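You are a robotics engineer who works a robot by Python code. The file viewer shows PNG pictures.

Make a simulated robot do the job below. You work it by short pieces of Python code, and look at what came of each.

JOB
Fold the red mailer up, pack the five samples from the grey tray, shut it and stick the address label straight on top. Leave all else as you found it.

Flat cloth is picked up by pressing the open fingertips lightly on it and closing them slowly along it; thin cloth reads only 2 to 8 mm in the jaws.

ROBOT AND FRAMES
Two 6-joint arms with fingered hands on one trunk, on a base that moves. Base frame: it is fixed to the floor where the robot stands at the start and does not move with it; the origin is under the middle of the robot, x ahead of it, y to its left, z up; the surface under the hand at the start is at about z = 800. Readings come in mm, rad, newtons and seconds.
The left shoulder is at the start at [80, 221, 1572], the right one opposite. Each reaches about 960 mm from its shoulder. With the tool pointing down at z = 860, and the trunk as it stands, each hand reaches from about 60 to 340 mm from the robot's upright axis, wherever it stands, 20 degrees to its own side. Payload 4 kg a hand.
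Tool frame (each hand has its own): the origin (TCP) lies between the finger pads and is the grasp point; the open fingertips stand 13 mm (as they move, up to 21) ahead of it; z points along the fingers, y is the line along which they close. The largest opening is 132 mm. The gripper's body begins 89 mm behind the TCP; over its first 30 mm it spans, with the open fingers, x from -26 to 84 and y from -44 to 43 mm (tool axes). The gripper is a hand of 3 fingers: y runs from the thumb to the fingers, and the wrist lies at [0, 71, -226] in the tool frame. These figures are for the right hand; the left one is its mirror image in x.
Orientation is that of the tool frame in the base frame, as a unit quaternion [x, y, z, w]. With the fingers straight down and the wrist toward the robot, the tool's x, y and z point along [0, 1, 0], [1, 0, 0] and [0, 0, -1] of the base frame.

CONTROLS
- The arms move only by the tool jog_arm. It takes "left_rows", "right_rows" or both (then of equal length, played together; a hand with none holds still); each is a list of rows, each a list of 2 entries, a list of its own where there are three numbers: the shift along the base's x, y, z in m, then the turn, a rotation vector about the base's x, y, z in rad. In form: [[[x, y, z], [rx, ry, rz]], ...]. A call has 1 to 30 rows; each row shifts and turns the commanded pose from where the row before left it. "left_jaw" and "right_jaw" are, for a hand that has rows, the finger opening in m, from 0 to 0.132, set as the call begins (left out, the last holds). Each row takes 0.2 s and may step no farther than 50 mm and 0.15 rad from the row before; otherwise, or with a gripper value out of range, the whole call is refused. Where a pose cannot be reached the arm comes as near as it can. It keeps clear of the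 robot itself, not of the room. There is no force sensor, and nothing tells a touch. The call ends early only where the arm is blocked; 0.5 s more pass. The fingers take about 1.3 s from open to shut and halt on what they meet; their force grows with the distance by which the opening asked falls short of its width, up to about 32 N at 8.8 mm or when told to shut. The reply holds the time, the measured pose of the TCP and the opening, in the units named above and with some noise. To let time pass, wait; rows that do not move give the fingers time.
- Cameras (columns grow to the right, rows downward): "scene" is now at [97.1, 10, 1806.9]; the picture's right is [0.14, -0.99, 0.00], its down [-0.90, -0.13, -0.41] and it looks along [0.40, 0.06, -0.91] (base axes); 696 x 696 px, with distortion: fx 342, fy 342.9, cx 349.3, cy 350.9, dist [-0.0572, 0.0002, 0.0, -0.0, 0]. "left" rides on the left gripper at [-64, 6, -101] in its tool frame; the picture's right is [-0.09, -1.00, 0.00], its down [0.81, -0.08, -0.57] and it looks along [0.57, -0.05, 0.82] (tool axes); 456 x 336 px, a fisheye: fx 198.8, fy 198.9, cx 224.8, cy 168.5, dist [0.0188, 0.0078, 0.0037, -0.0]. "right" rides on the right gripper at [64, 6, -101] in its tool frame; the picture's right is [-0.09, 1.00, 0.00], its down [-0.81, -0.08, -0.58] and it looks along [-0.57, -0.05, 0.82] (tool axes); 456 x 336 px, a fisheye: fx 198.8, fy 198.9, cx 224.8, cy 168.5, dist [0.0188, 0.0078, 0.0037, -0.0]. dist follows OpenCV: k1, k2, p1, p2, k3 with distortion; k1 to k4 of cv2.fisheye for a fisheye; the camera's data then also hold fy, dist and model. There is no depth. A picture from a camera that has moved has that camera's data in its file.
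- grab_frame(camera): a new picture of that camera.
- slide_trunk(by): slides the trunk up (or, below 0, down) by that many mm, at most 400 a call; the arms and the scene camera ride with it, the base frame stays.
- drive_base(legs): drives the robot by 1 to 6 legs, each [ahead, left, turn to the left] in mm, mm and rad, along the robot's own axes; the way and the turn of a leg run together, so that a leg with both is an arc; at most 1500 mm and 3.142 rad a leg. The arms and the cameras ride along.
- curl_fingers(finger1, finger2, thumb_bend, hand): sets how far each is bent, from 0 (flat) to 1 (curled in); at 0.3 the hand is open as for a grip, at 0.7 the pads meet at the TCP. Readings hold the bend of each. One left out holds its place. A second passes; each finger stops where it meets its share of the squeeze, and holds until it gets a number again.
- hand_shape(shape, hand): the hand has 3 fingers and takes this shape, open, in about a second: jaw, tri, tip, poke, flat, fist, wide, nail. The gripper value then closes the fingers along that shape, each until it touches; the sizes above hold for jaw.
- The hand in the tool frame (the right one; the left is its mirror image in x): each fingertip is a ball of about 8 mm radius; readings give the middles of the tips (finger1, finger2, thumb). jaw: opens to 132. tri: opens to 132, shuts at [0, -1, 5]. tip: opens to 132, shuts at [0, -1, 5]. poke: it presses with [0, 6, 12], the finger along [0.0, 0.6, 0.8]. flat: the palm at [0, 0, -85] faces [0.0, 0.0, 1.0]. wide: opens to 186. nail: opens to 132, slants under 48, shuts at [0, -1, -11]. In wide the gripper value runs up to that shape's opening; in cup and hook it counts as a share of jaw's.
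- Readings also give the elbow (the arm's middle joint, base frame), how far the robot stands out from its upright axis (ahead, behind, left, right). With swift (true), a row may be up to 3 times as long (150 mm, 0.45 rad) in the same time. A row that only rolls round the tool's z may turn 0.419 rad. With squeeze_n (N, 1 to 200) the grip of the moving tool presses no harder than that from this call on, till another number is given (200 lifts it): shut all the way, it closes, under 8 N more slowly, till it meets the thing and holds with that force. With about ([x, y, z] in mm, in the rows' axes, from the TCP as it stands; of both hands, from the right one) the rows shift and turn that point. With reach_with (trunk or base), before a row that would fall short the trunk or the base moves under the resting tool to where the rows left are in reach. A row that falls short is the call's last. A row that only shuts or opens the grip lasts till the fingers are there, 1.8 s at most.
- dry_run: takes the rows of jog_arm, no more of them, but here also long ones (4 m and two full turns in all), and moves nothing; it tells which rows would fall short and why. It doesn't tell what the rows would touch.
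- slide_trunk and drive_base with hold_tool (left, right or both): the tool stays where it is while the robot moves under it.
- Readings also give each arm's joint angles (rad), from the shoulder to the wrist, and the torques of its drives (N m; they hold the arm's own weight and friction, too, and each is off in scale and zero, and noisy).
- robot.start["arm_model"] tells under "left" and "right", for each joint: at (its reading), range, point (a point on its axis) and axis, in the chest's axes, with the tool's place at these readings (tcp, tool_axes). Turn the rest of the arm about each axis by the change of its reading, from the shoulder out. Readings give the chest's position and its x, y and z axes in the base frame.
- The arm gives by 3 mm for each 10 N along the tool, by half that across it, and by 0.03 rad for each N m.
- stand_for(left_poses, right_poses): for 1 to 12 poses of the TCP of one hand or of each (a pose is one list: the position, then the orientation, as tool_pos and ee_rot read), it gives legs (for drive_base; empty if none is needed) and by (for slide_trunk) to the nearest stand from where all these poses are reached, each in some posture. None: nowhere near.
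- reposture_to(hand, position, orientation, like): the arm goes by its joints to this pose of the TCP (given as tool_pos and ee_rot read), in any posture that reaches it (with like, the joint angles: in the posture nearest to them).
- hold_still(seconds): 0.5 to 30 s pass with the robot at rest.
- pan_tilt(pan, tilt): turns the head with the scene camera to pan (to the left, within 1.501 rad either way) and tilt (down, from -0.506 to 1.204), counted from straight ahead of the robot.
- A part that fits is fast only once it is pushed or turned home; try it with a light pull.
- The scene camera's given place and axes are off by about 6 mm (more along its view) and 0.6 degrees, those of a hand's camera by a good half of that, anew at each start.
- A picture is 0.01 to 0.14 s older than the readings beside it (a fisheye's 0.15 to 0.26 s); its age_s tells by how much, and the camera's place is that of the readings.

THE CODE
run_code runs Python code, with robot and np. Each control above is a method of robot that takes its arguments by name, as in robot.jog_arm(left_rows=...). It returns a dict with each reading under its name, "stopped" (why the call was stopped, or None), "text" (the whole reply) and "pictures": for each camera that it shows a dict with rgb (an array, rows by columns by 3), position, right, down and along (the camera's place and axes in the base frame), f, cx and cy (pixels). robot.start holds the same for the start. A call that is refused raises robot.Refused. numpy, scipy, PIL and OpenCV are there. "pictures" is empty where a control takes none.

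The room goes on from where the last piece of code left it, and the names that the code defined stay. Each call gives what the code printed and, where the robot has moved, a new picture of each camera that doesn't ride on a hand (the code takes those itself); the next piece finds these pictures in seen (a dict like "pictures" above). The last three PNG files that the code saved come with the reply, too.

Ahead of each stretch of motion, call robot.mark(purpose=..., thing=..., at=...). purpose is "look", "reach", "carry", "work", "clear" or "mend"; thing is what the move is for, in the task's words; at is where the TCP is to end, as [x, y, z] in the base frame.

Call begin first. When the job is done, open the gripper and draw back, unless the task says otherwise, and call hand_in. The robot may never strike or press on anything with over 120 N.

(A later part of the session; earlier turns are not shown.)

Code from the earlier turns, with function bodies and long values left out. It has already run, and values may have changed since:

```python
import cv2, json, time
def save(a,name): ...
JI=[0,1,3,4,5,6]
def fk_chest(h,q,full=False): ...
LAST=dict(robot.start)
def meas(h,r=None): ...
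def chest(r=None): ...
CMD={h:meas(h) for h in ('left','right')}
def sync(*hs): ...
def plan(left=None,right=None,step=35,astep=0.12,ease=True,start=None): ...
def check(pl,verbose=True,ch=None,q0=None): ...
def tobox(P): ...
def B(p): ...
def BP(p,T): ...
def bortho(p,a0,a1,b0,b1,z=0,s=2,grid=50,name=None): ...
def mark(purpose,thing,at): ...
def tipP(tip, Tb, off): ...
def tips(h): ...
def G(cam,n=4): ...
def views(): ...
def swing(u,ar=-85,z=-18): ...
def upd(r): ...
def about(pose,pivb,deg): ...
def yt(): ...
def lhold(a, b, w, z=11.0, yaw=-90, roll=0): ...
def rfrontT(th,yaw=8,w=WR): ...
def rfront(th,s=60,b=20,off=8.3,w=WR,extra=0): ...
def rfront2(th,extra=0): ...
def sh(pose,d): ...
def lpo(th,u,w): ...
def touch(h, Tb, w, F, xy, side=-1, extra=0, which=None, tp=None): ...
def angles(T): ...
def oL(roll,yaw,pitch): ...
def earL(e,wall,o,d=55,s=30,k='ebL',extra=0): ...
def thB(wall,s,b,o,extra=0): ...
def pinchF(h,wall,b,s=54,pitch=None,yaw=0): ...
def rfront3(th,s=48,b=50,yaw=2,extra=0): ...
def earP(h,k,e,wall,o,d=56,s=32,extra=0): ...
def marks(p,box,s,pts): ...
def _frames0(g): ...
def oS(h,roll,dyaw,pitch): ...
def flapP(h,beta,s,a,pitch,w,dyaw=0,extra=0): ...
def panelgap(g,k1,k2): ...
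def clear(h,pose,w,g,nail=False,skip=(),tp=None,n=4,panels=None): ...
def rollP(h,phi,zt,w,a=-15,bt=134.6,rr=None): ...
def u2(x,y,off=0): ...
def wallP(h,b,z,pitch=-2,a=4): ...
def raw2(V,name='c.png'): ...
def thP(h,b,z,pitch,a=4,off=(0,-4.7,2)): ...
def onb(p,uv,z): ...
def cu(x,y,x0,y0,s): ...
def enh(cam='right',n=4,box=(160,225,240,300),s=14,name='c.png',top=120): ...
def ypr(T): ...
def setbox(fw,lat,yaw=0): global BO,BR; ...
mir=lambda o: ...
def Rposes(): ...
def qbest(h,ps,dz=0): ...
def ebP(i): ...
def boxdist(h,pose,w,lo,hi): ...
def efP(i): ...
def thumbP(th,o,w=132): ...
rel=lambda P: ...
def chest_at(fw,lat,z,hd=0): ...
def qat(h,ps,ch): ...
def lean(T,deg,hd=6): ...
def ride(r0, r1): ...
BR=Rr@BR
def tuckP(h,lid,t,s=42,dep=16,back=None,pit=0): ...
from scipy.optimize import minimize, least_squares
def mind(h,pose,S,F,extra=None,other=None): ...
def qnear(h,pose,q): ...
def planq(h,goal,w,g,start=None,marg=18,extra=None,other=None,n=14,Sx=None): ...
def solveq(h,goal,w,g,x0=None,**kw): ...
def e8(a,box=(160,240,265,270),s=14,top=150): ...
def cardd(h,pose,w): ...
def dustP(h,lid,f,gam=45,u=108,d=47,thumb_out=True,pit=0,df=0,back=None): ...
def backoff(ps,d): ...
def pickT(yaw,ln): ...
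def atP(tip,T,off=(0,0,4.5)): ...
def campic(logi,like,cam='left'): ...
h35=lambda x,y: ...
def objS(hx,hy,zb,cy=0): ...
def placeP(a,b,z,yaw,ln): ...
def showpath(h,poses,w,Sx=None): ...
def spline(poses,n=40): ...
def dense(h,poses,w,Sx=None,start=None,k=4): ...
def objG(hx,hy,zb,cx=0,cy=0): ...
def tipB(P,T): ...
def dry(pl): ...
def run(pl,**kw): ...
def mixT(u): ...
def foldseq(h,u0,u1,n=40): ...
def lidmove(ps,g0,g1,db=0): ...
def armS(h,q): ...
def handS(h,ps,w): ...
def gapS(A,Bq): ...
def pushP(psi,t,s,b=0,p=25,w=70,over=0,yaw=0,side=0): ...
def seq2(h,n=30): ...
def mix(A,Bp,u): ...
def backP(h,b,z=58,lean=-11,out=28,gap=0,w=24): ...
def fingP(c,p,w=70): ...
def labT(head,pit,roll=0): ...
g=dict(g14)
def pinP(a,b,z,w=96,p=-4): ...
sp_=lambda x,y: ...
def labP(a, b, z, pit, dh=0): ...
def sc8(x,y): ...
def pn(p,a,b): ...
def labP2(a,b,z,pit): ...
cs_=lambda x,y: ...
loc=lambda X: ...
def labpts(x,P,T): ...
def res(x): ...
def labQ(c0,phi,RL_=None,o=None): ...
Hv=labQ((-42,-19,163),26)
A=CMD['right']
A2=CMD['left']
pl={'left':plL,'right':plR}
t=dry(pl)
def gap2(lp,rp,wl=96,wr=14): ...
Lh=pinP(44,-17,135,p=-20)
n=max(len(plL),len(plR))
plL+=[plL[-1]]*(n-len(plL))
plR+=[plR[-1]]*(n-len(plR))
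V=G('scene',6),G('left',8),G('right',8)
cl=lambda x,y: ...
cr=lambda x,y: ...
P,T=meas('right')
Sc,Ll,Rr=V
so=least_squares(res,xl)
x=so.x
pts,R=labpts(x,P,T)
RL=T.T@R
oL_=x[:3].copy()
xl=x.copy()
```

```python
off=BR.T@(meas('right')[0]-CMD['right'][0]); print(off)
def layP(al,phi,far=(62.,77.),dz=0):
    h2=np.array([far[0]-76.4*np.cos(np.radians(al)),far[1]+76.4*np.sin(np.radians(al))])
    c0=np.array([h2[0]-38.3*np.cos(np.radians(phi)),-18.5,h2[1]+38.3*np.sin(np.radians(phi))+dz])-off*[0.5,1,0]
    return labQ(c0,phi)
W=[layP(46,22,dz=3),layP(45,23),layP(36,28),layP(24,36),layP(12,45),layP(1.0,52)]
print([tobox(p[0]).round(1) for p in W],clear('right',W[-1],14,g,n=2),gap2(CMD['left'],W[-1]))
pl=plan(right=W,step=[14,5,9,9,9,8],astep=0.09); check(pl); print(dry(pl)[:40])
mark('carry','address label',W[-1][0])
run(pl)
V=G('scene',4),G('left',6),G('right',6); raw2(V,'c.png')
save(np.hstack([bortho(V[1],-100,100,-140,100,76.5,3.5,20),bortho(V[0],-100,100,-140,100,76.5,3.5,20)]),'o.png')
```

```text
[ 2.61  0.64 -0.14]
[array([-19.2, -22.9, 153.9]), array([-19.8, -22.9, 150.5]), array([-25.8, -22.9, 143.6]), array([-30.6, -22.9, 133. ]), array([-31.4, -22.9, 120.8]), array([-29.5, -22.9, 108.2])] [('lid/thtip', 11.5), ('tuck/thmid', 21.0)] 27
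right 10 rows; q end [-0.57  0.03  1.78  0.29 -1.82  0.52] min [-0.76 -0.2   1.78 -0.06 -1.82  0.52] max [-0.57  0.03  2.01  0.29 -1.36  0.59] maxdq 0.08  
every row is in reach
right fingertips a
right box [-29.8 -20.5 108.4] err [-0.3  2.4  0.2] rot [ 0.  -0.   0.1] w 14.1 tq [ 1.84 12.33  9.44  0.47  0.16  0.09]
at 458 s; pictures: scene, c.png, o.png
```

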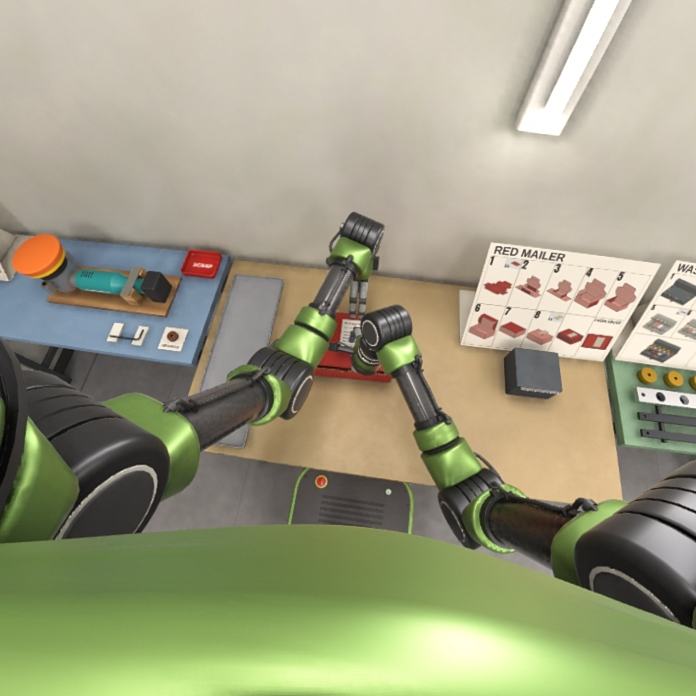

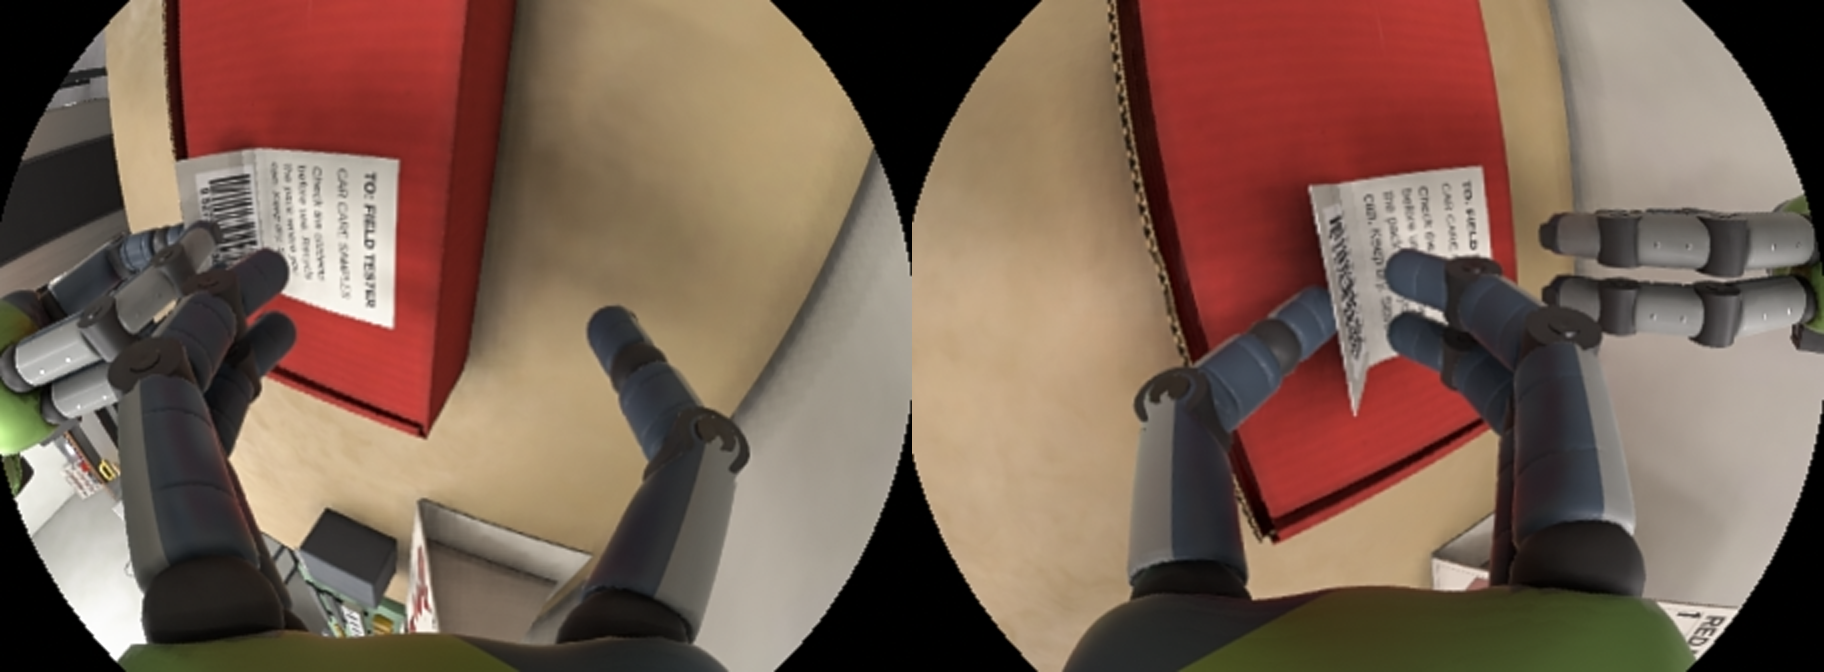

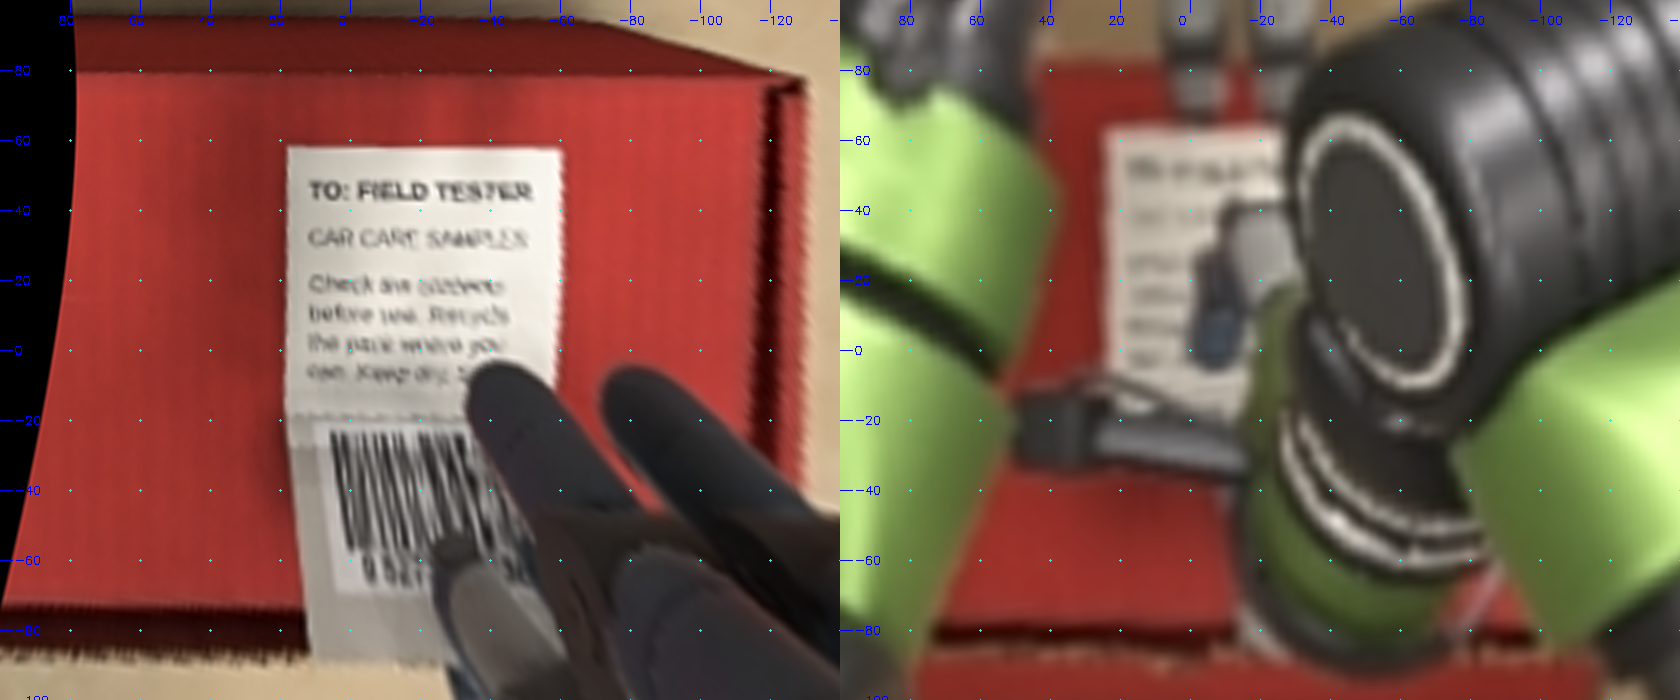

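```python
def force(h,t0):
    q=np.array(LAST[h+'_joint angles']); ch=chest(); P,T,pts,axs=fk_chest(h,q,True)
    tip=P+T@np.mean(np.array(LAST[h+'_fingertips'])[:2],0); J=np.cross(axs,tip-pts)
    dt=np.array(LAST[h+'_joint torques'])[JI]-t0; F=np.linalg.lstsq(J[:3]/1000,dt[:3],rcond=None)[0]
    return (BR.T@ch[1]@F).round(1)
t0=np.array(LAST['left_joint torques'])[JI]
Lp=pinP(39,-18,78,p=-20)
pl=plan(left=[pinP(39,-18,96,p=-20),Lp],step=[18,6]); print(gap2(Lp,CMD['right']))
mark('work','address label: press it on',Lp[0])
run(pl)
upd(robot.hold_still(seconds=0.5))
print(tips('left'),force('left',t0),LAST['left_fingertips'])
V=G('scene',4),G('left',6),G('right',6); raw2(V,'c.png')
save(bortho(V[1],-100,100,-140,100,76.5,3.5,20),'o.png')
```

```text
25
left box [ 95.2 -20.   66.9] err [ 1.9 -2.   3.4] rot [ 0.1  1.2 -0. ] w 96.9 tq [-0.65 11.21  2.48 -0.01  0.3   0.04]
[[ 39.37  -8.44  84.52]
 [ 38.61 -32.53  84.88]
 [145.66 -20.31  43.48]] [  7.5  -3.8 -20.2] [[-11.6, 57.7, 4.6], [12.5, 58.4, 4.5], [-0.4, -56.3, 4.3]]
at 461 s; pictures: scene, c.png, o.png
```

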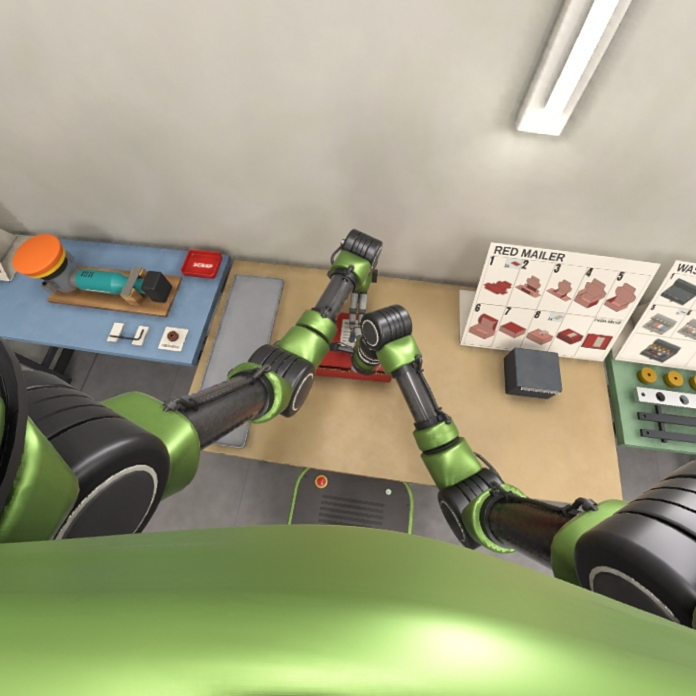

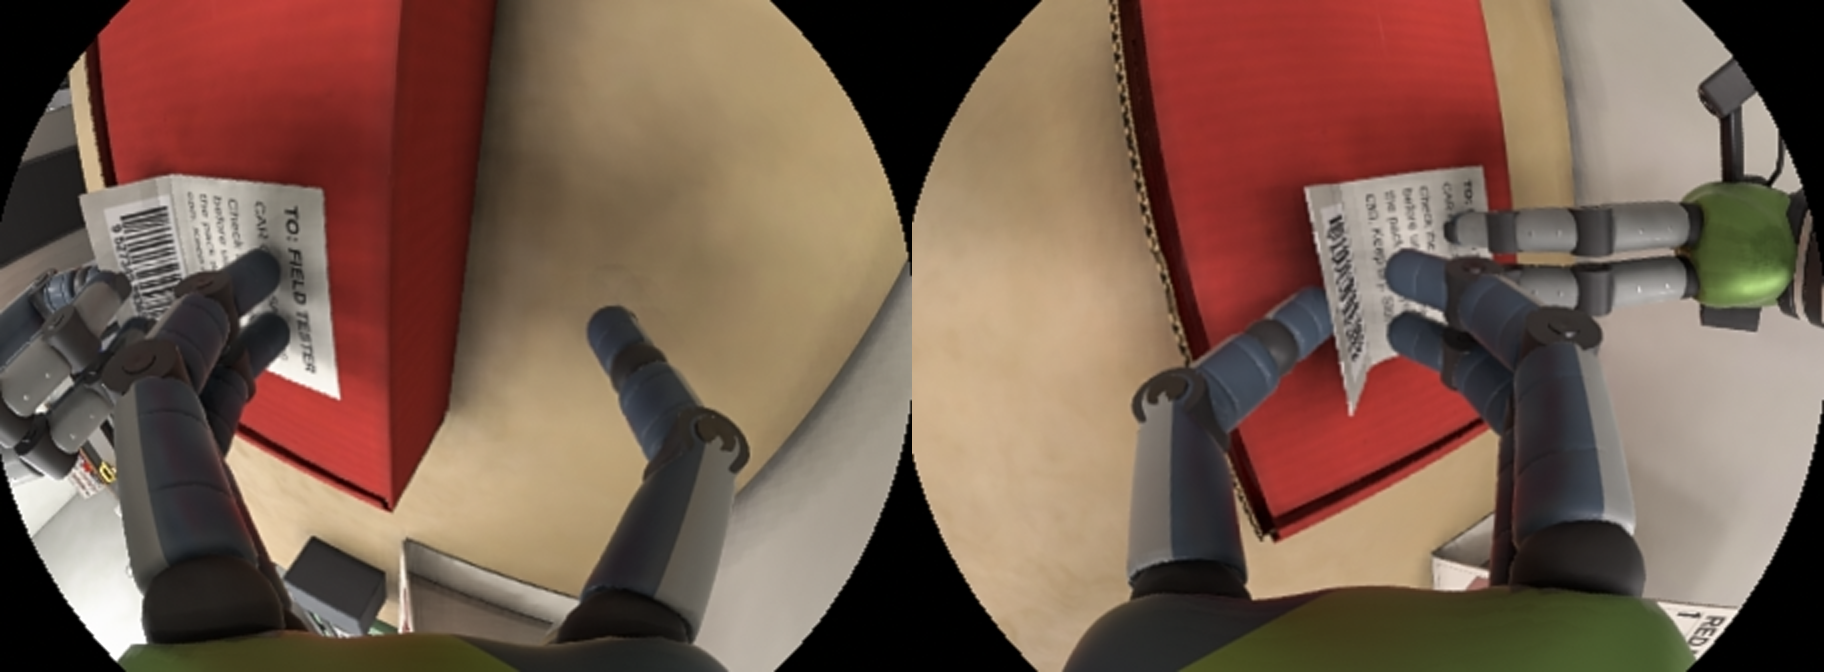

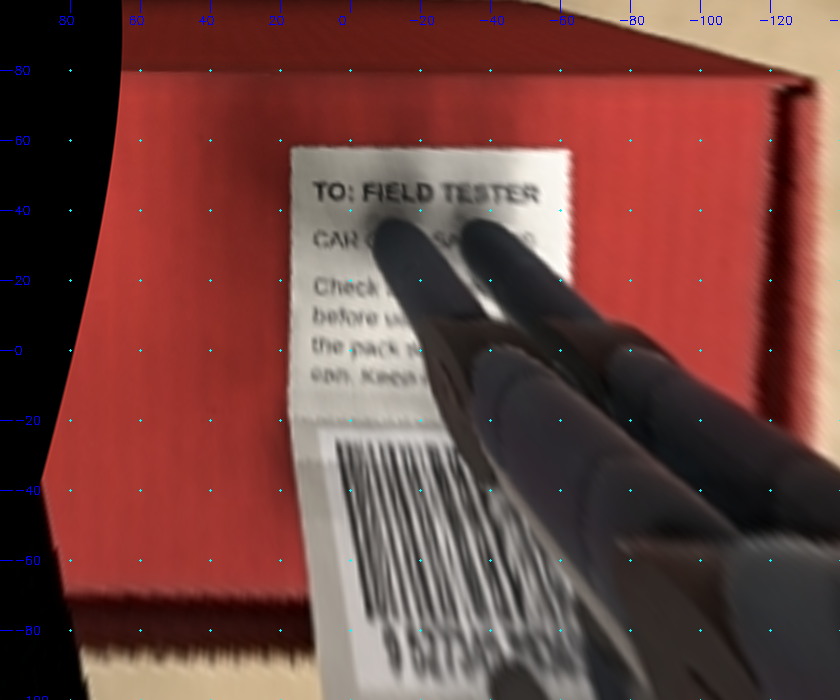

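```python
for a in (12,8,4): print(a,gap2(pinP(a,-18,84,p=-21),CMD['right']),gap2(pinP(a,-18,98,p=-21),CMD['right']))
Lp=pinP(10,-18,75.5,p=-21)
pl=plan(left=[pinP(37,-18,94,p=-20),pinP(24,-18,98,p=-20.5),pinP(11,-18,94,p=-21),Lp],step=[9,14,14,6.5],ease=False); print(dry(pl)[:40])
mark('work','address label: press it on',Lp[0])
run(pl)
upd(robot.hold_still(seconds=0.5))
print(tips('left'),force('left',t0),LAST['left_fingertips'])
V=G('scene',4),G('left',6),G('right',6); raw2(V,'c.png')
save(bortho(V[1],-100,100,-140,100,76.5,3.5,20),'o.png'); tR0=np.array(LAST['right_joint torques'])[JI]
```

```text
12 12 11
8 8 7
4 5 3
every row is in reach
left fingertips at
left box [ 66.5 -19.8  64.1] err [ 2.4 -1.8  4. ] rot [ 0.   1.1 -0.4] w 96.5 tq [-0.87  9.95  2.82  0.02  0.17  0.03]
[[ 10.28  -6.68  83.71]
 [ 10.08 -31.08  82.28]
 [116.07 -18.87  40.34]] [ -2.4  -0.7 -12. ] [[-11.9, 58.1, 3.9], [12.5, 57.6, 5.3], [-0.4, -56.3, 4.3]]
at 463 s; pictures: scene, c.png, o.png
```

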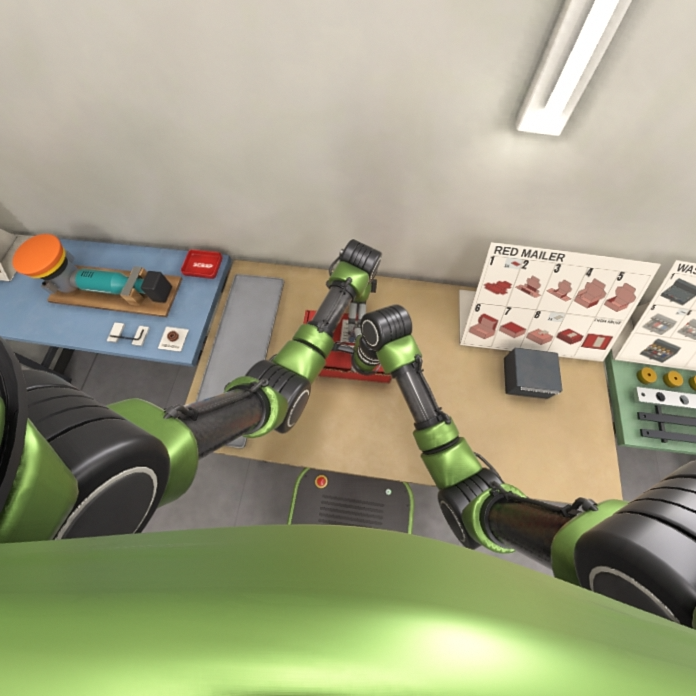

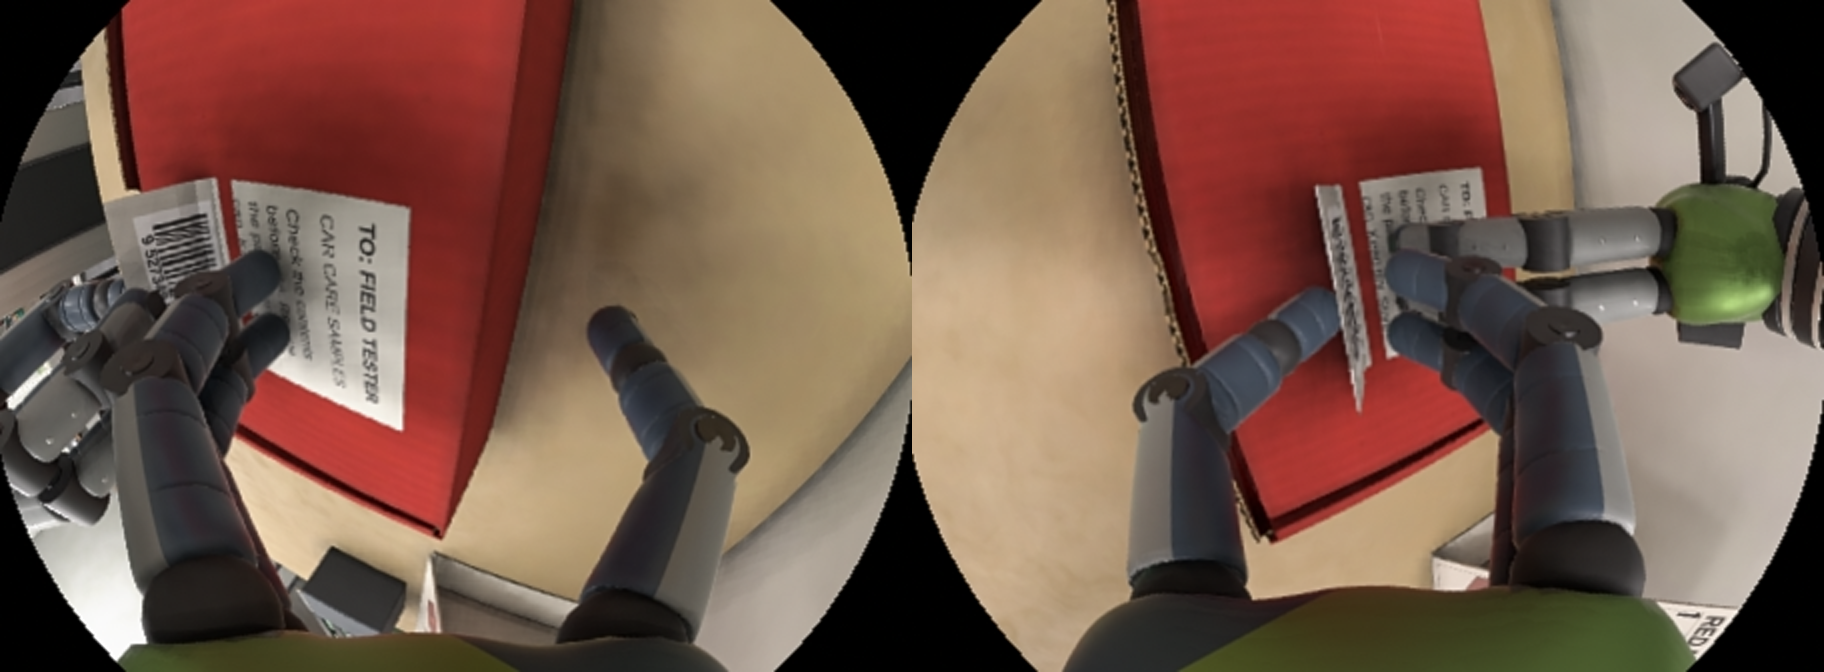

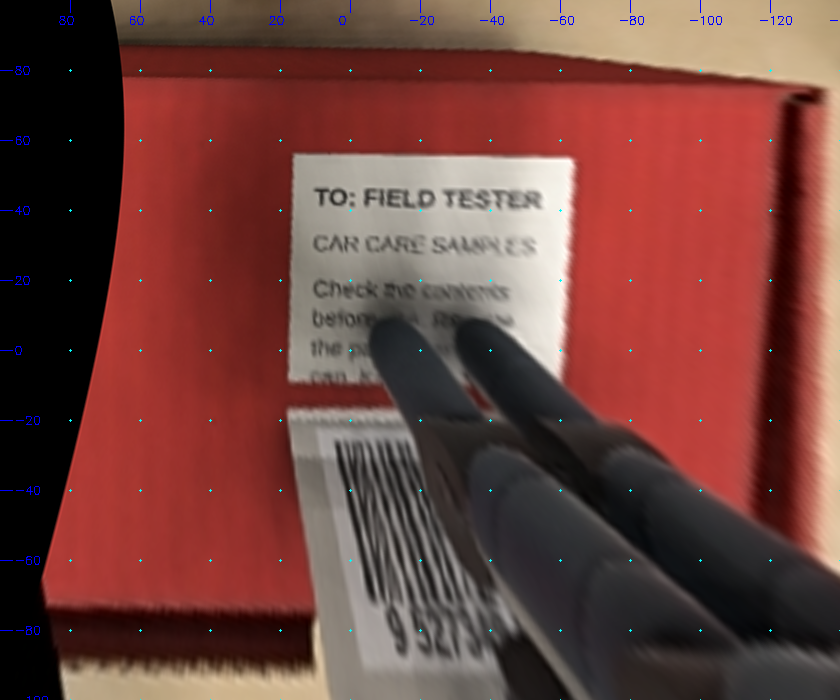

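```python
A=CMD['right']
mark('clear','address label: peel the thumb off',A[0]+BR@np.array([-45,0,10]))
run({'right':[(A[0]+BR@np.array([-d,0,0]),A[1]) for d in (2,4.5,7)]})
print(force('right',tR0),tips('right')[2],LAST['right_fingertips'][2])
V=G('scene',4),G('left',6),G('right',6); raw2(V,'c.png')
save(bortho(V[1],-100,100,-140,100,76.5,3.5,20),'o.png')
```

```text
right box [-37.4 -22.4 108.2] err [-0.9  0.5  0. ] rot [ 0.  -0.   0.1] w 14.6 tq [ 0.97 11.21  8.87  0.44  0.19  0.04]
[-3.7 -1.9  1.7] [-48.9  -20.58  96.3 ] [-0.5, -16.1, 4.3]
at 464 s; pictures: scene, c.png, o.png
```

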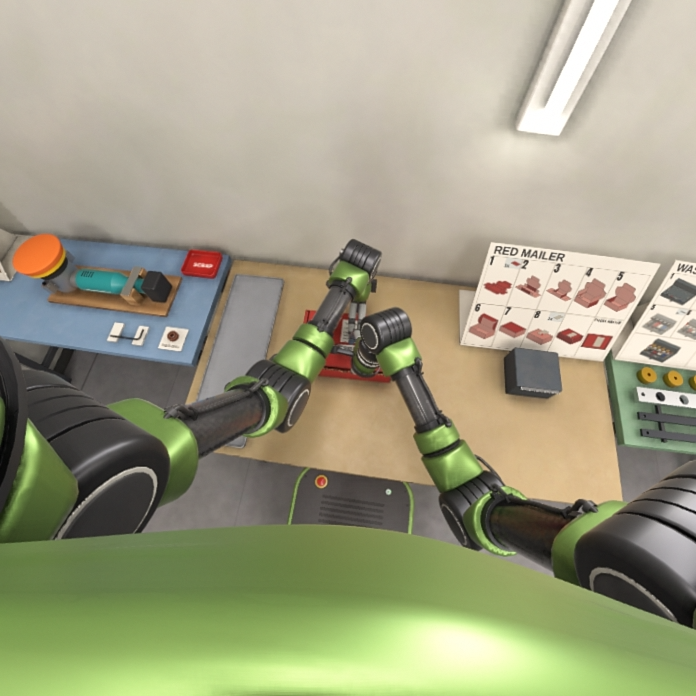

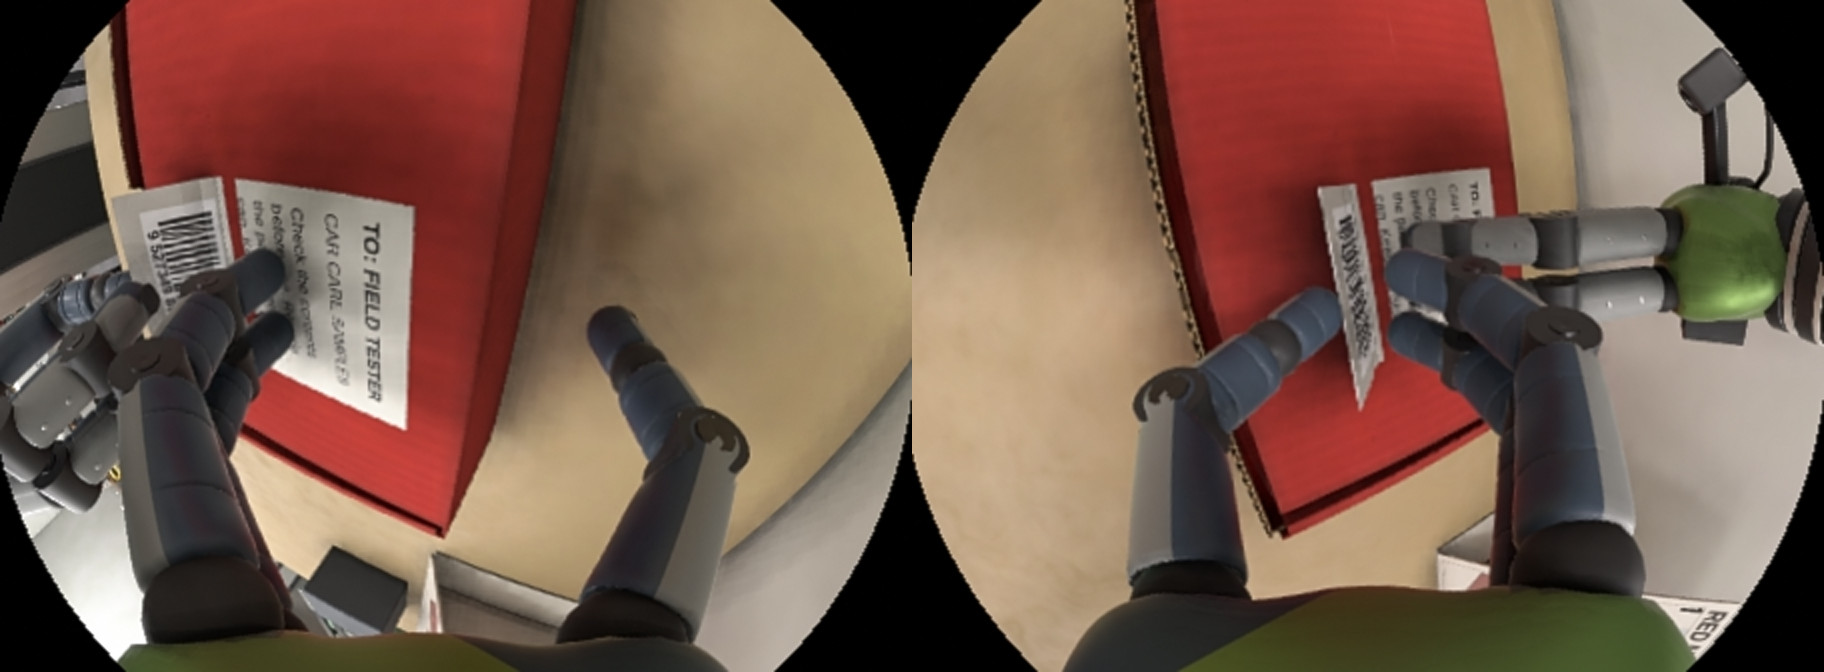

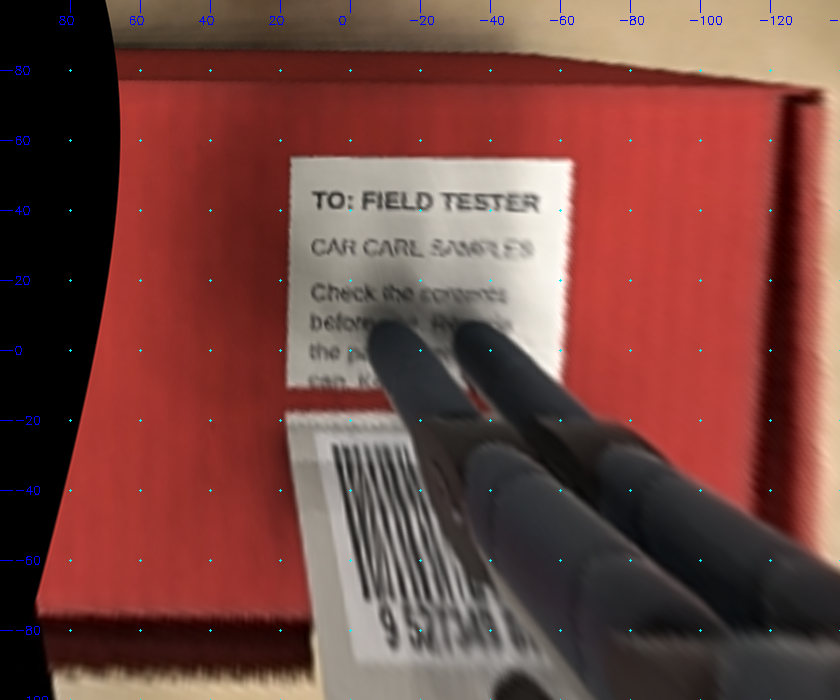

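```python
A=CMD['right']
run({'right':[(A[0]+BR@np.array([-d,0,z]),A[1]) for d,z in ((3,0),(8,0),(15,1),(25,3))]})
print(force('right',tR0),tips('right')[2])
V=G('scene',4),G('left',6),G('right',6); raw2(V,'c.png')
save(bortho(V[1],-100,100,-140,100,76.5,3.5,20),'o.png')
```

```text
right box [-61.1 -23.5 112.2] err [ 0.3 -0.6  1. ] rot [ 0.  -0.   0.1] w 14.6 tq [0.57 9.53 8.98 0.39 0.04 0.07]
[-8.1 -3.9  3.8] [-72.67 -21.7  100.3 ]
at 466 s; pictures: scene, c.png, o.png
```

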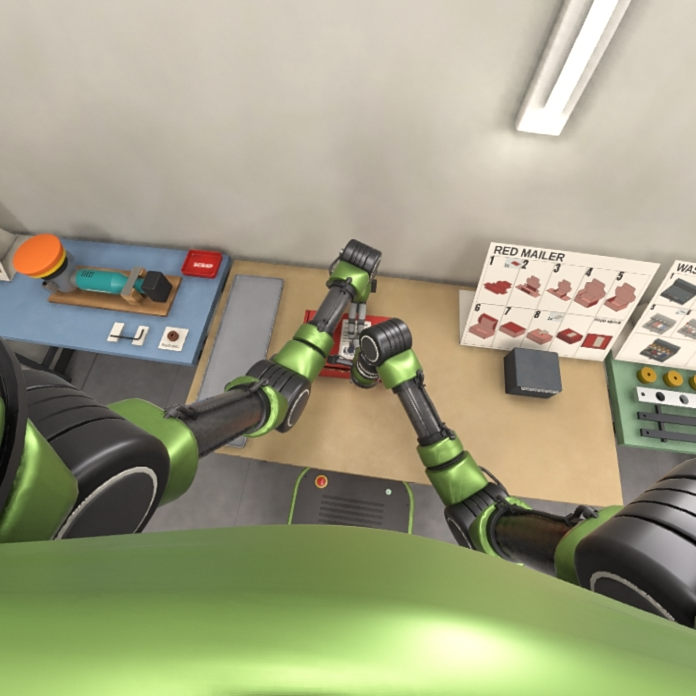

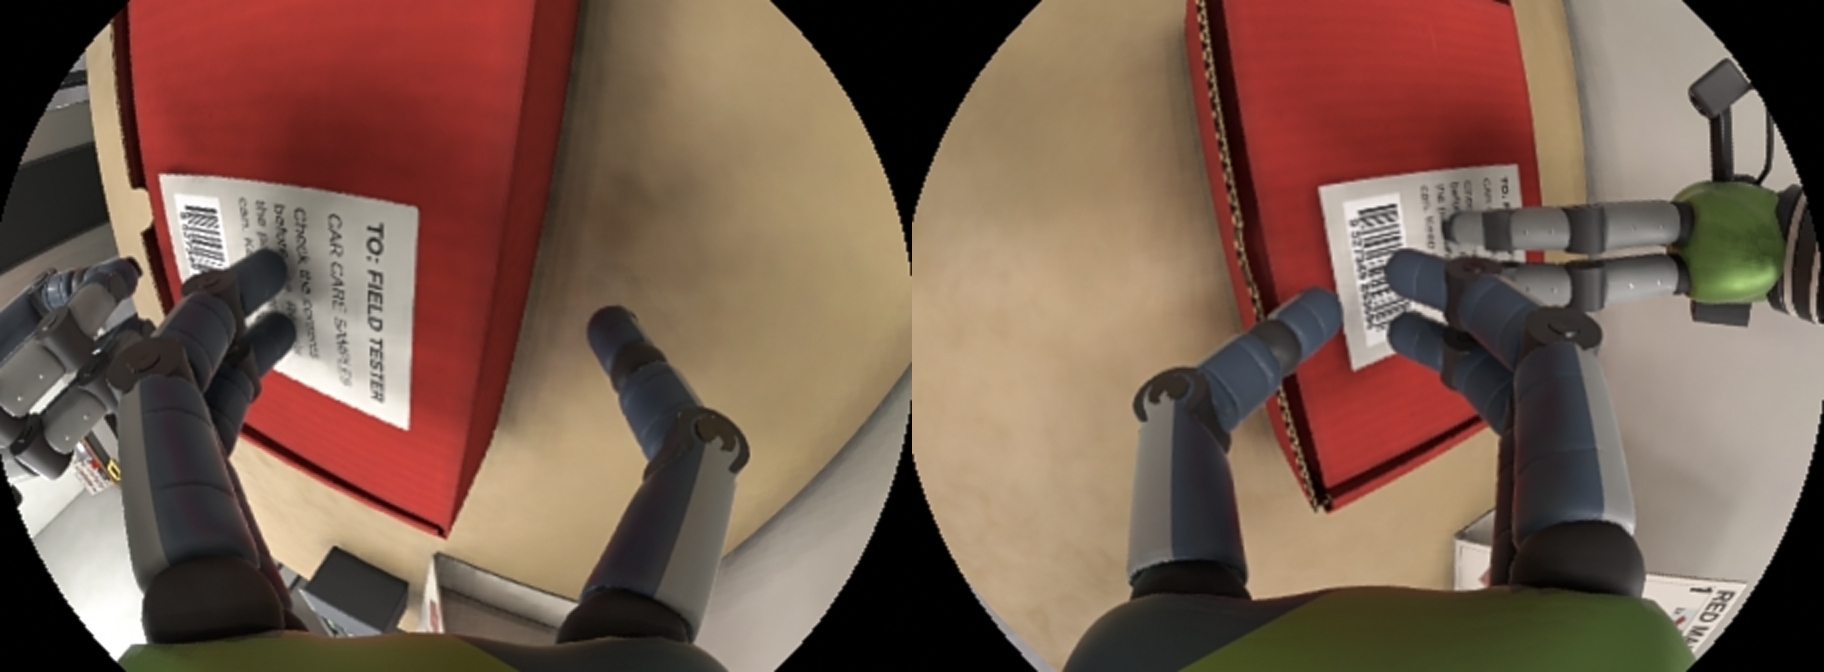

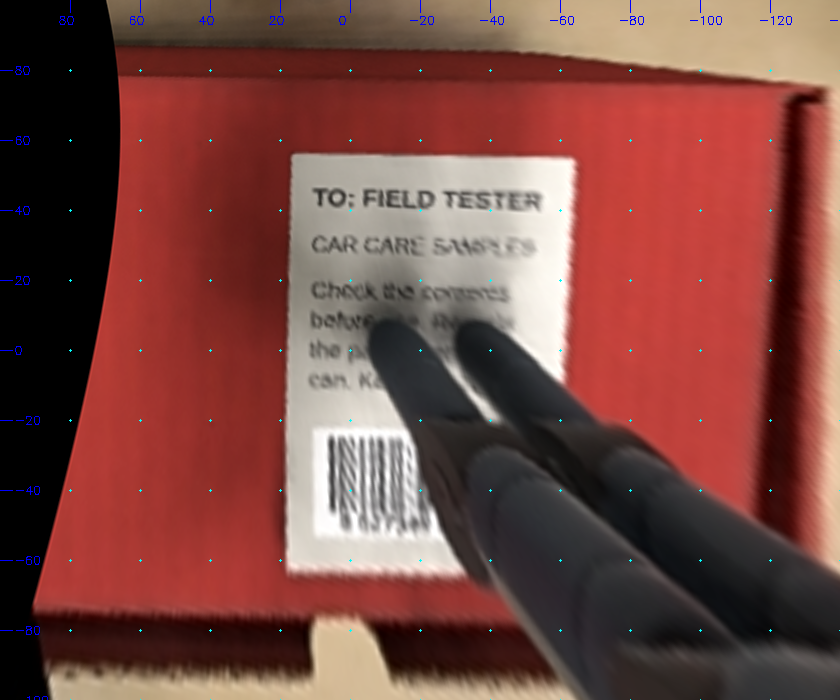

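```python
import inspect
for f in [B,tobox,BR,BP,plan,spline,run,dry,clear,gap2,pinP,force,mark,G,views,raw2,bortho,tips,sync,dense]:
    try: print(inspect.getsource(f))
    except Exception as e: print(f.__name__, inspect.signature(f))
print(CMD)
for h in ['left','right']:
    print(h, tips(h))
```

```text
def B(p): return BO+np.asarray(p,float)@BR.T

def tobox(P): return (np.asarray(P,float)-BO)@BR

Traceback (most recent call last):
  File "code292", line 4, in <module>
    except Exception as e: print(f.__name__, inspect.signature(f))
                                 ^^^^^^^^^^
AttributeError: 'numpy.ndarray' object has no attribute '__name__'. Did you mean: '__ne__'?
at 466 s; pictures: none, as the robot has not moved
```

```python
print(CMD)
for h in ['left','right']:
    print(h, tips(h))
```

```text
{'left': (array([709.13, 276.99, 860.1 ]), array([[ 0.16, -0.92, -0.35],
       [-0.99, -0.15, -0.06],
       [ 0.  ,  0.36, -0.93]])), 'right': (array([585.86, 252.65, 911.18]), array([[-0.2 ,  0.86,  0.47],
       [ 0.95,  0.05,  0.31],
       [ 0.24,  0.51, -0.82]]))}
left [[ 10.73  -6.85  83.81]
 [ 10.47 -31.25  83.86]
 [114.71 -19.33  41.59]]
right [[-46.27 -11.32 118.93]
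 [-45.15 -35.86 113.29]
 [-72.67 -21.7  100.3 ]]
at 466 s; pictures: none, as the robot has not moved
```

```python
V=views()
raw2(V,'c.png')
im=V[0]['rgb']
save(cv2.resize(im[180:420,200:440],None,fx=4,fy=4,interpolation=cv2.INTER_CUBIC),'s.png')
print(LAST['text'])
```

```text
clock: 465.8
left_tool_pos: [709.6, 275.7, 867.1]
left_ee_rot: [0.743, -0.64, -0.127, 0.148]
left_gripper_width: 96.2
left_shape: jaw
left_bend: [0.41, 0.41, 0.41]
left_fingertips: [[-12.1, 56.0, 5.1], [12.3, 56.1, 5.1], [-0.4, -56.3, 4.3]]
left_joint angles: [-0.319, 0.384, 0.0, 1.223, -0.108, -1.319, -2.773]
left_joint torques: [-0.82, 10.39, 0.26, 3.42, -0.4, 1.24, 0.15]
left_elbow: [391.3, 346.8, 1127.2]
right_tool_pos: [586.3, 252.1, 912.2]
right_ee_rot: [0.625, 0.722, 0.286, 0.079]
right_gripper_width: 14.6
right_shape: jaw
right_bend: [0.66, 0.66, 0.65]
right_fingertips: [[12.6, 15.2, 5.0], [-12.6, 15.2, 4.4], [-0.5, -16.1, 4.3]]
right_joint angles: [-0.618, -0.051, 0.0, 1.874, 0.29, -1.819, 0.571]
right_joint torques: [0.57, 9.53, 0.26, 8.98, 0.39, 0.04, 0.07]
right_elbow: [284.3, -42.5, 1083.3]
right joints allow a turn about the tool's z of: [2.094, -1.222]
trunk travel left (down, up): [-713.0, 127.0]
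robot x, y, heading: [166.3, 160.7, 0.108]
stands out: [648.0, 290.0, 311.0, 321.0]
chest position: [167.3, 158.0, 1459.8]
chest axes: [[0.9939, 0.1101, -0.0005], [-0.1101, 0.9939, -0.0001], [0.0005, 0.0001, 1.0]]
head pan, tilt: [0.141, 1.148]
at 466 s; pictures: c.png, s.png
```

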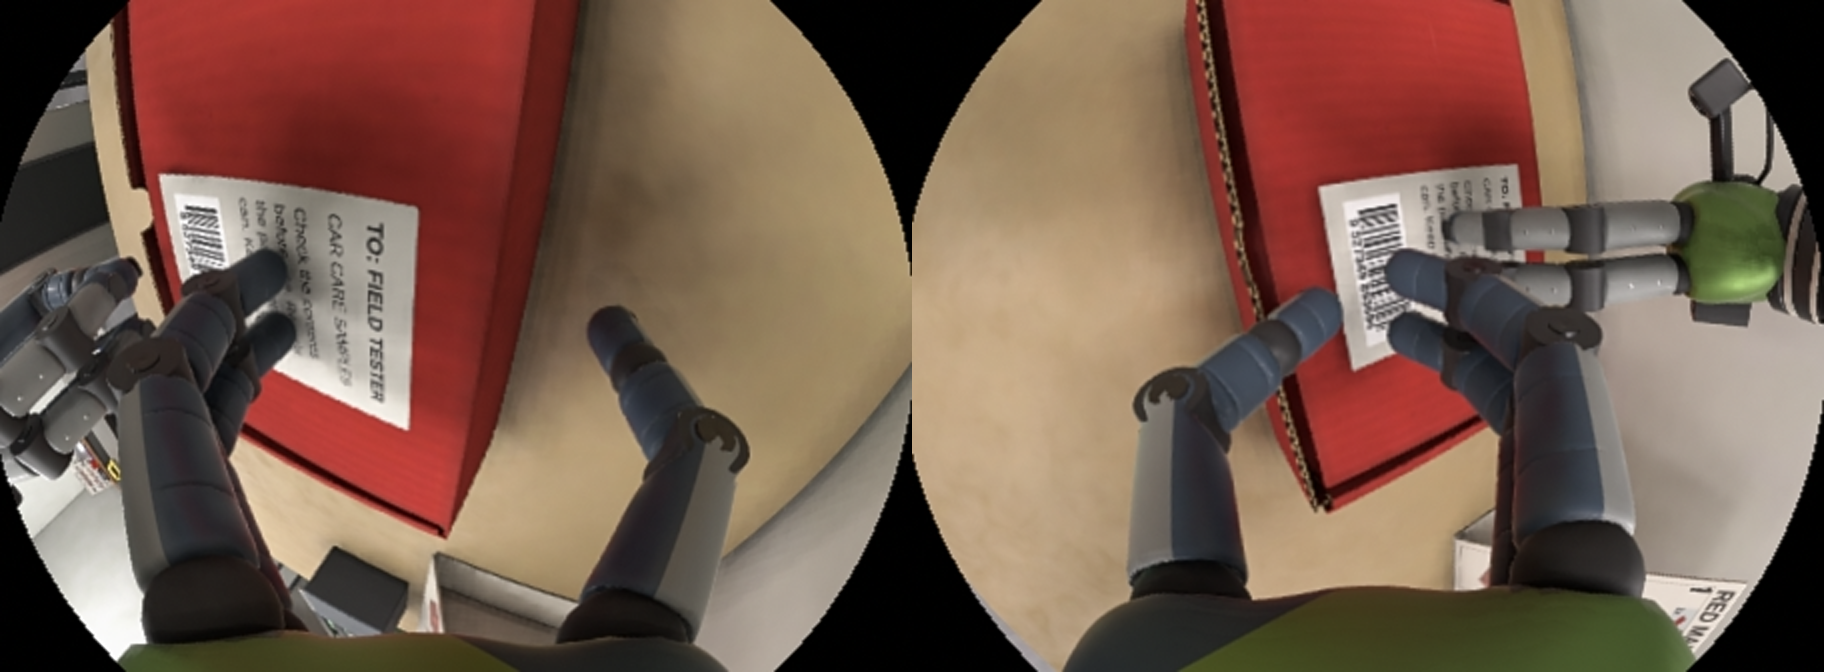

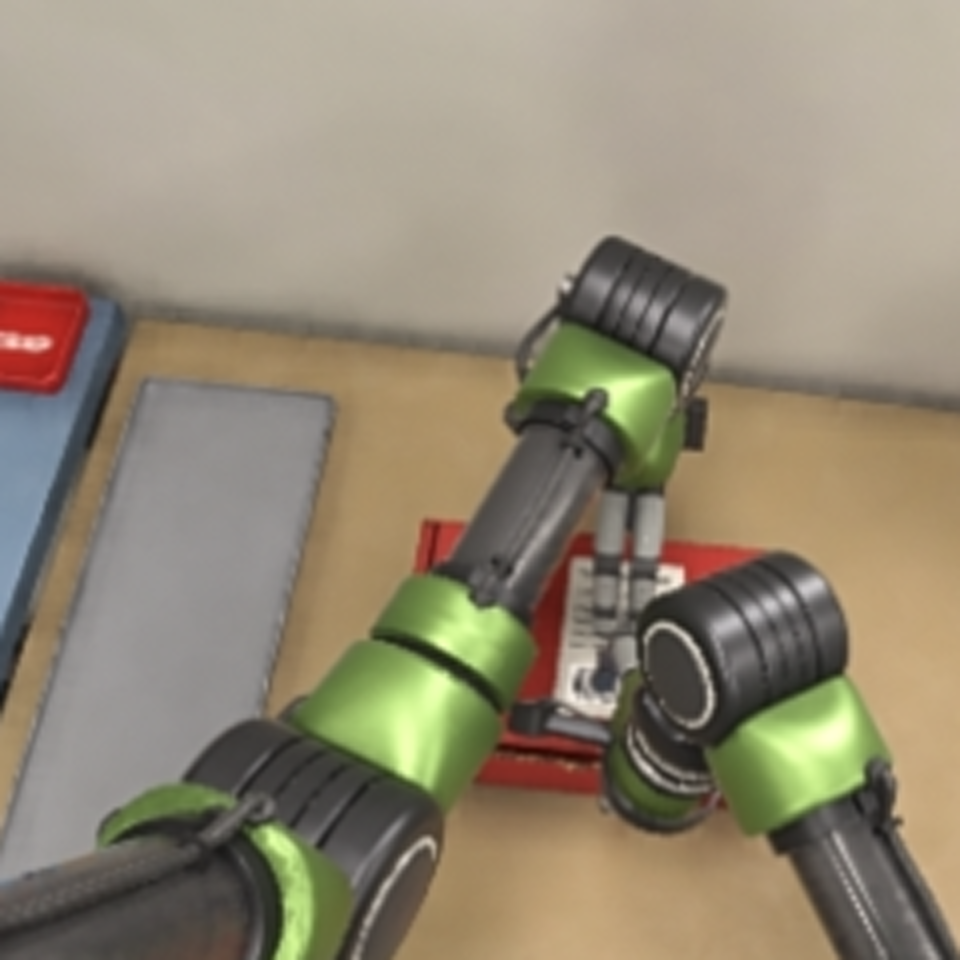

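```python
TL=CMD['left'][1]; TR=CMD['right'][1]
print(tobox(CMD['left'][0]), tobox(meas('left')[0]), tobox(CMD['right'][0]), tobox(meas('right')[0]))
th=np.array([-0.5,-16.1,4.3])
def thP(a,b,z,T=TR): return (B([a,b,z])-T@th,T)
print('cmd thumb',tobox(CMD['right'][0]+TR@th))
Lw=[CMD['left'],(B([70,-17,95]),TL),(B([72,5,150]),TL),(B([50,100,200]),TL),(B([10,200,215]),TL)]
Ls=spline(Lw,40)
plL=plan(left=Ls,step=40)['left']
N=len(plL); print(N,[tobox(p[0]).round(0).tolist() for p in plL])
Rw=[CMD['right'],thP(-67,-21.5,100),thP(-54,-21,99),thP(-43,-21,96),thP(-39,-21,90),thP(-39,-21,86),thP(-39,-21,83),thP(-39,-21,80.5),thP(-39,-21,78.5)]
plR=[Rw[0]]+Rw[1:]
while len(plR)<N: plR.append(plR[-1])
while len(plL)<len(plR): plL.append(plL[-1])
pl={'left':plL,'right':plR}
print(dry(pl))
print([gap2(l,r) for l,r in zip(plL,plR)])
for l in plL[:5]: print(clear('left',l,96,g,n=2))
print(clear('right',plR[-1],14,g,n=5))
```

```text
[ 64.07 -18.    60.1 ] [ 64.34 -19.35  67.1 ] [-61.48 -22.9  111.18] [-61.13 -23.51 112.2 ]
cmd thumb [-73.02 -21.07  99.28]
9 [[68.0, -18.0, 79.0], [71.0, -12.0, 118.0], [72.0, 7.0, 153.0], [67.0, 38.0, 176.0], [58.0, 73.0, 192.0], [47.0, 110.0, 202.0], [34.0, 146.0, 210.0], [18.0, 182.0, 214.0], [10.0, 200.0, 215.0]]
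left hand would fall short: row 6, 7, 8, 9 (row 6: joint 6 at its end (1 is at the shoulder); short by 9.0 mm and 0.0 rad; no clear posture reaches the last pose from here; it does with the base 0.0 mm ahead and 100.0 to the left; it does with the tool turned by [-0.244, -0.035, 0.087] rad about the base axes; with reach_with the robot looks for a place from which the rows are in reach)
left fingertips at the last pose, as now bent (base frame): [[566.0, 486.0, 1029.0], [569.0, 462.0, 1029.0], [672.0, 490.0, 990.0]]
right fingertips at the last pose, as now bent (base frame): [[632.0, 271.0, 897.0], [637.0, 249.0, 891.0], [607.0, 258.0, 879.0]]
[31, 34, 24, 42, 71, 86, 110, 139, 154]
[('lid/f1tip', 9.4), ('back/thtip', 28.6)]
[('lid/thtip', 33.5), ('back/thtip', 33.5)]
[('lid/thtip', 55.8), ('back/thtip', 55.8)]
[('lid/thtip', 73.1), ('back/thtip', 73.1)]
[('back/thtip', 84.4), ('lid/thtip', 84.4)]
[('lid/thtip', -6.3), ('tuck/thmid', 4.8), ('front/thmid', 6.7), ('base/thtip', 67.7), ('table/thtip', 70.7)]
at 466 s; pictures: scene
```

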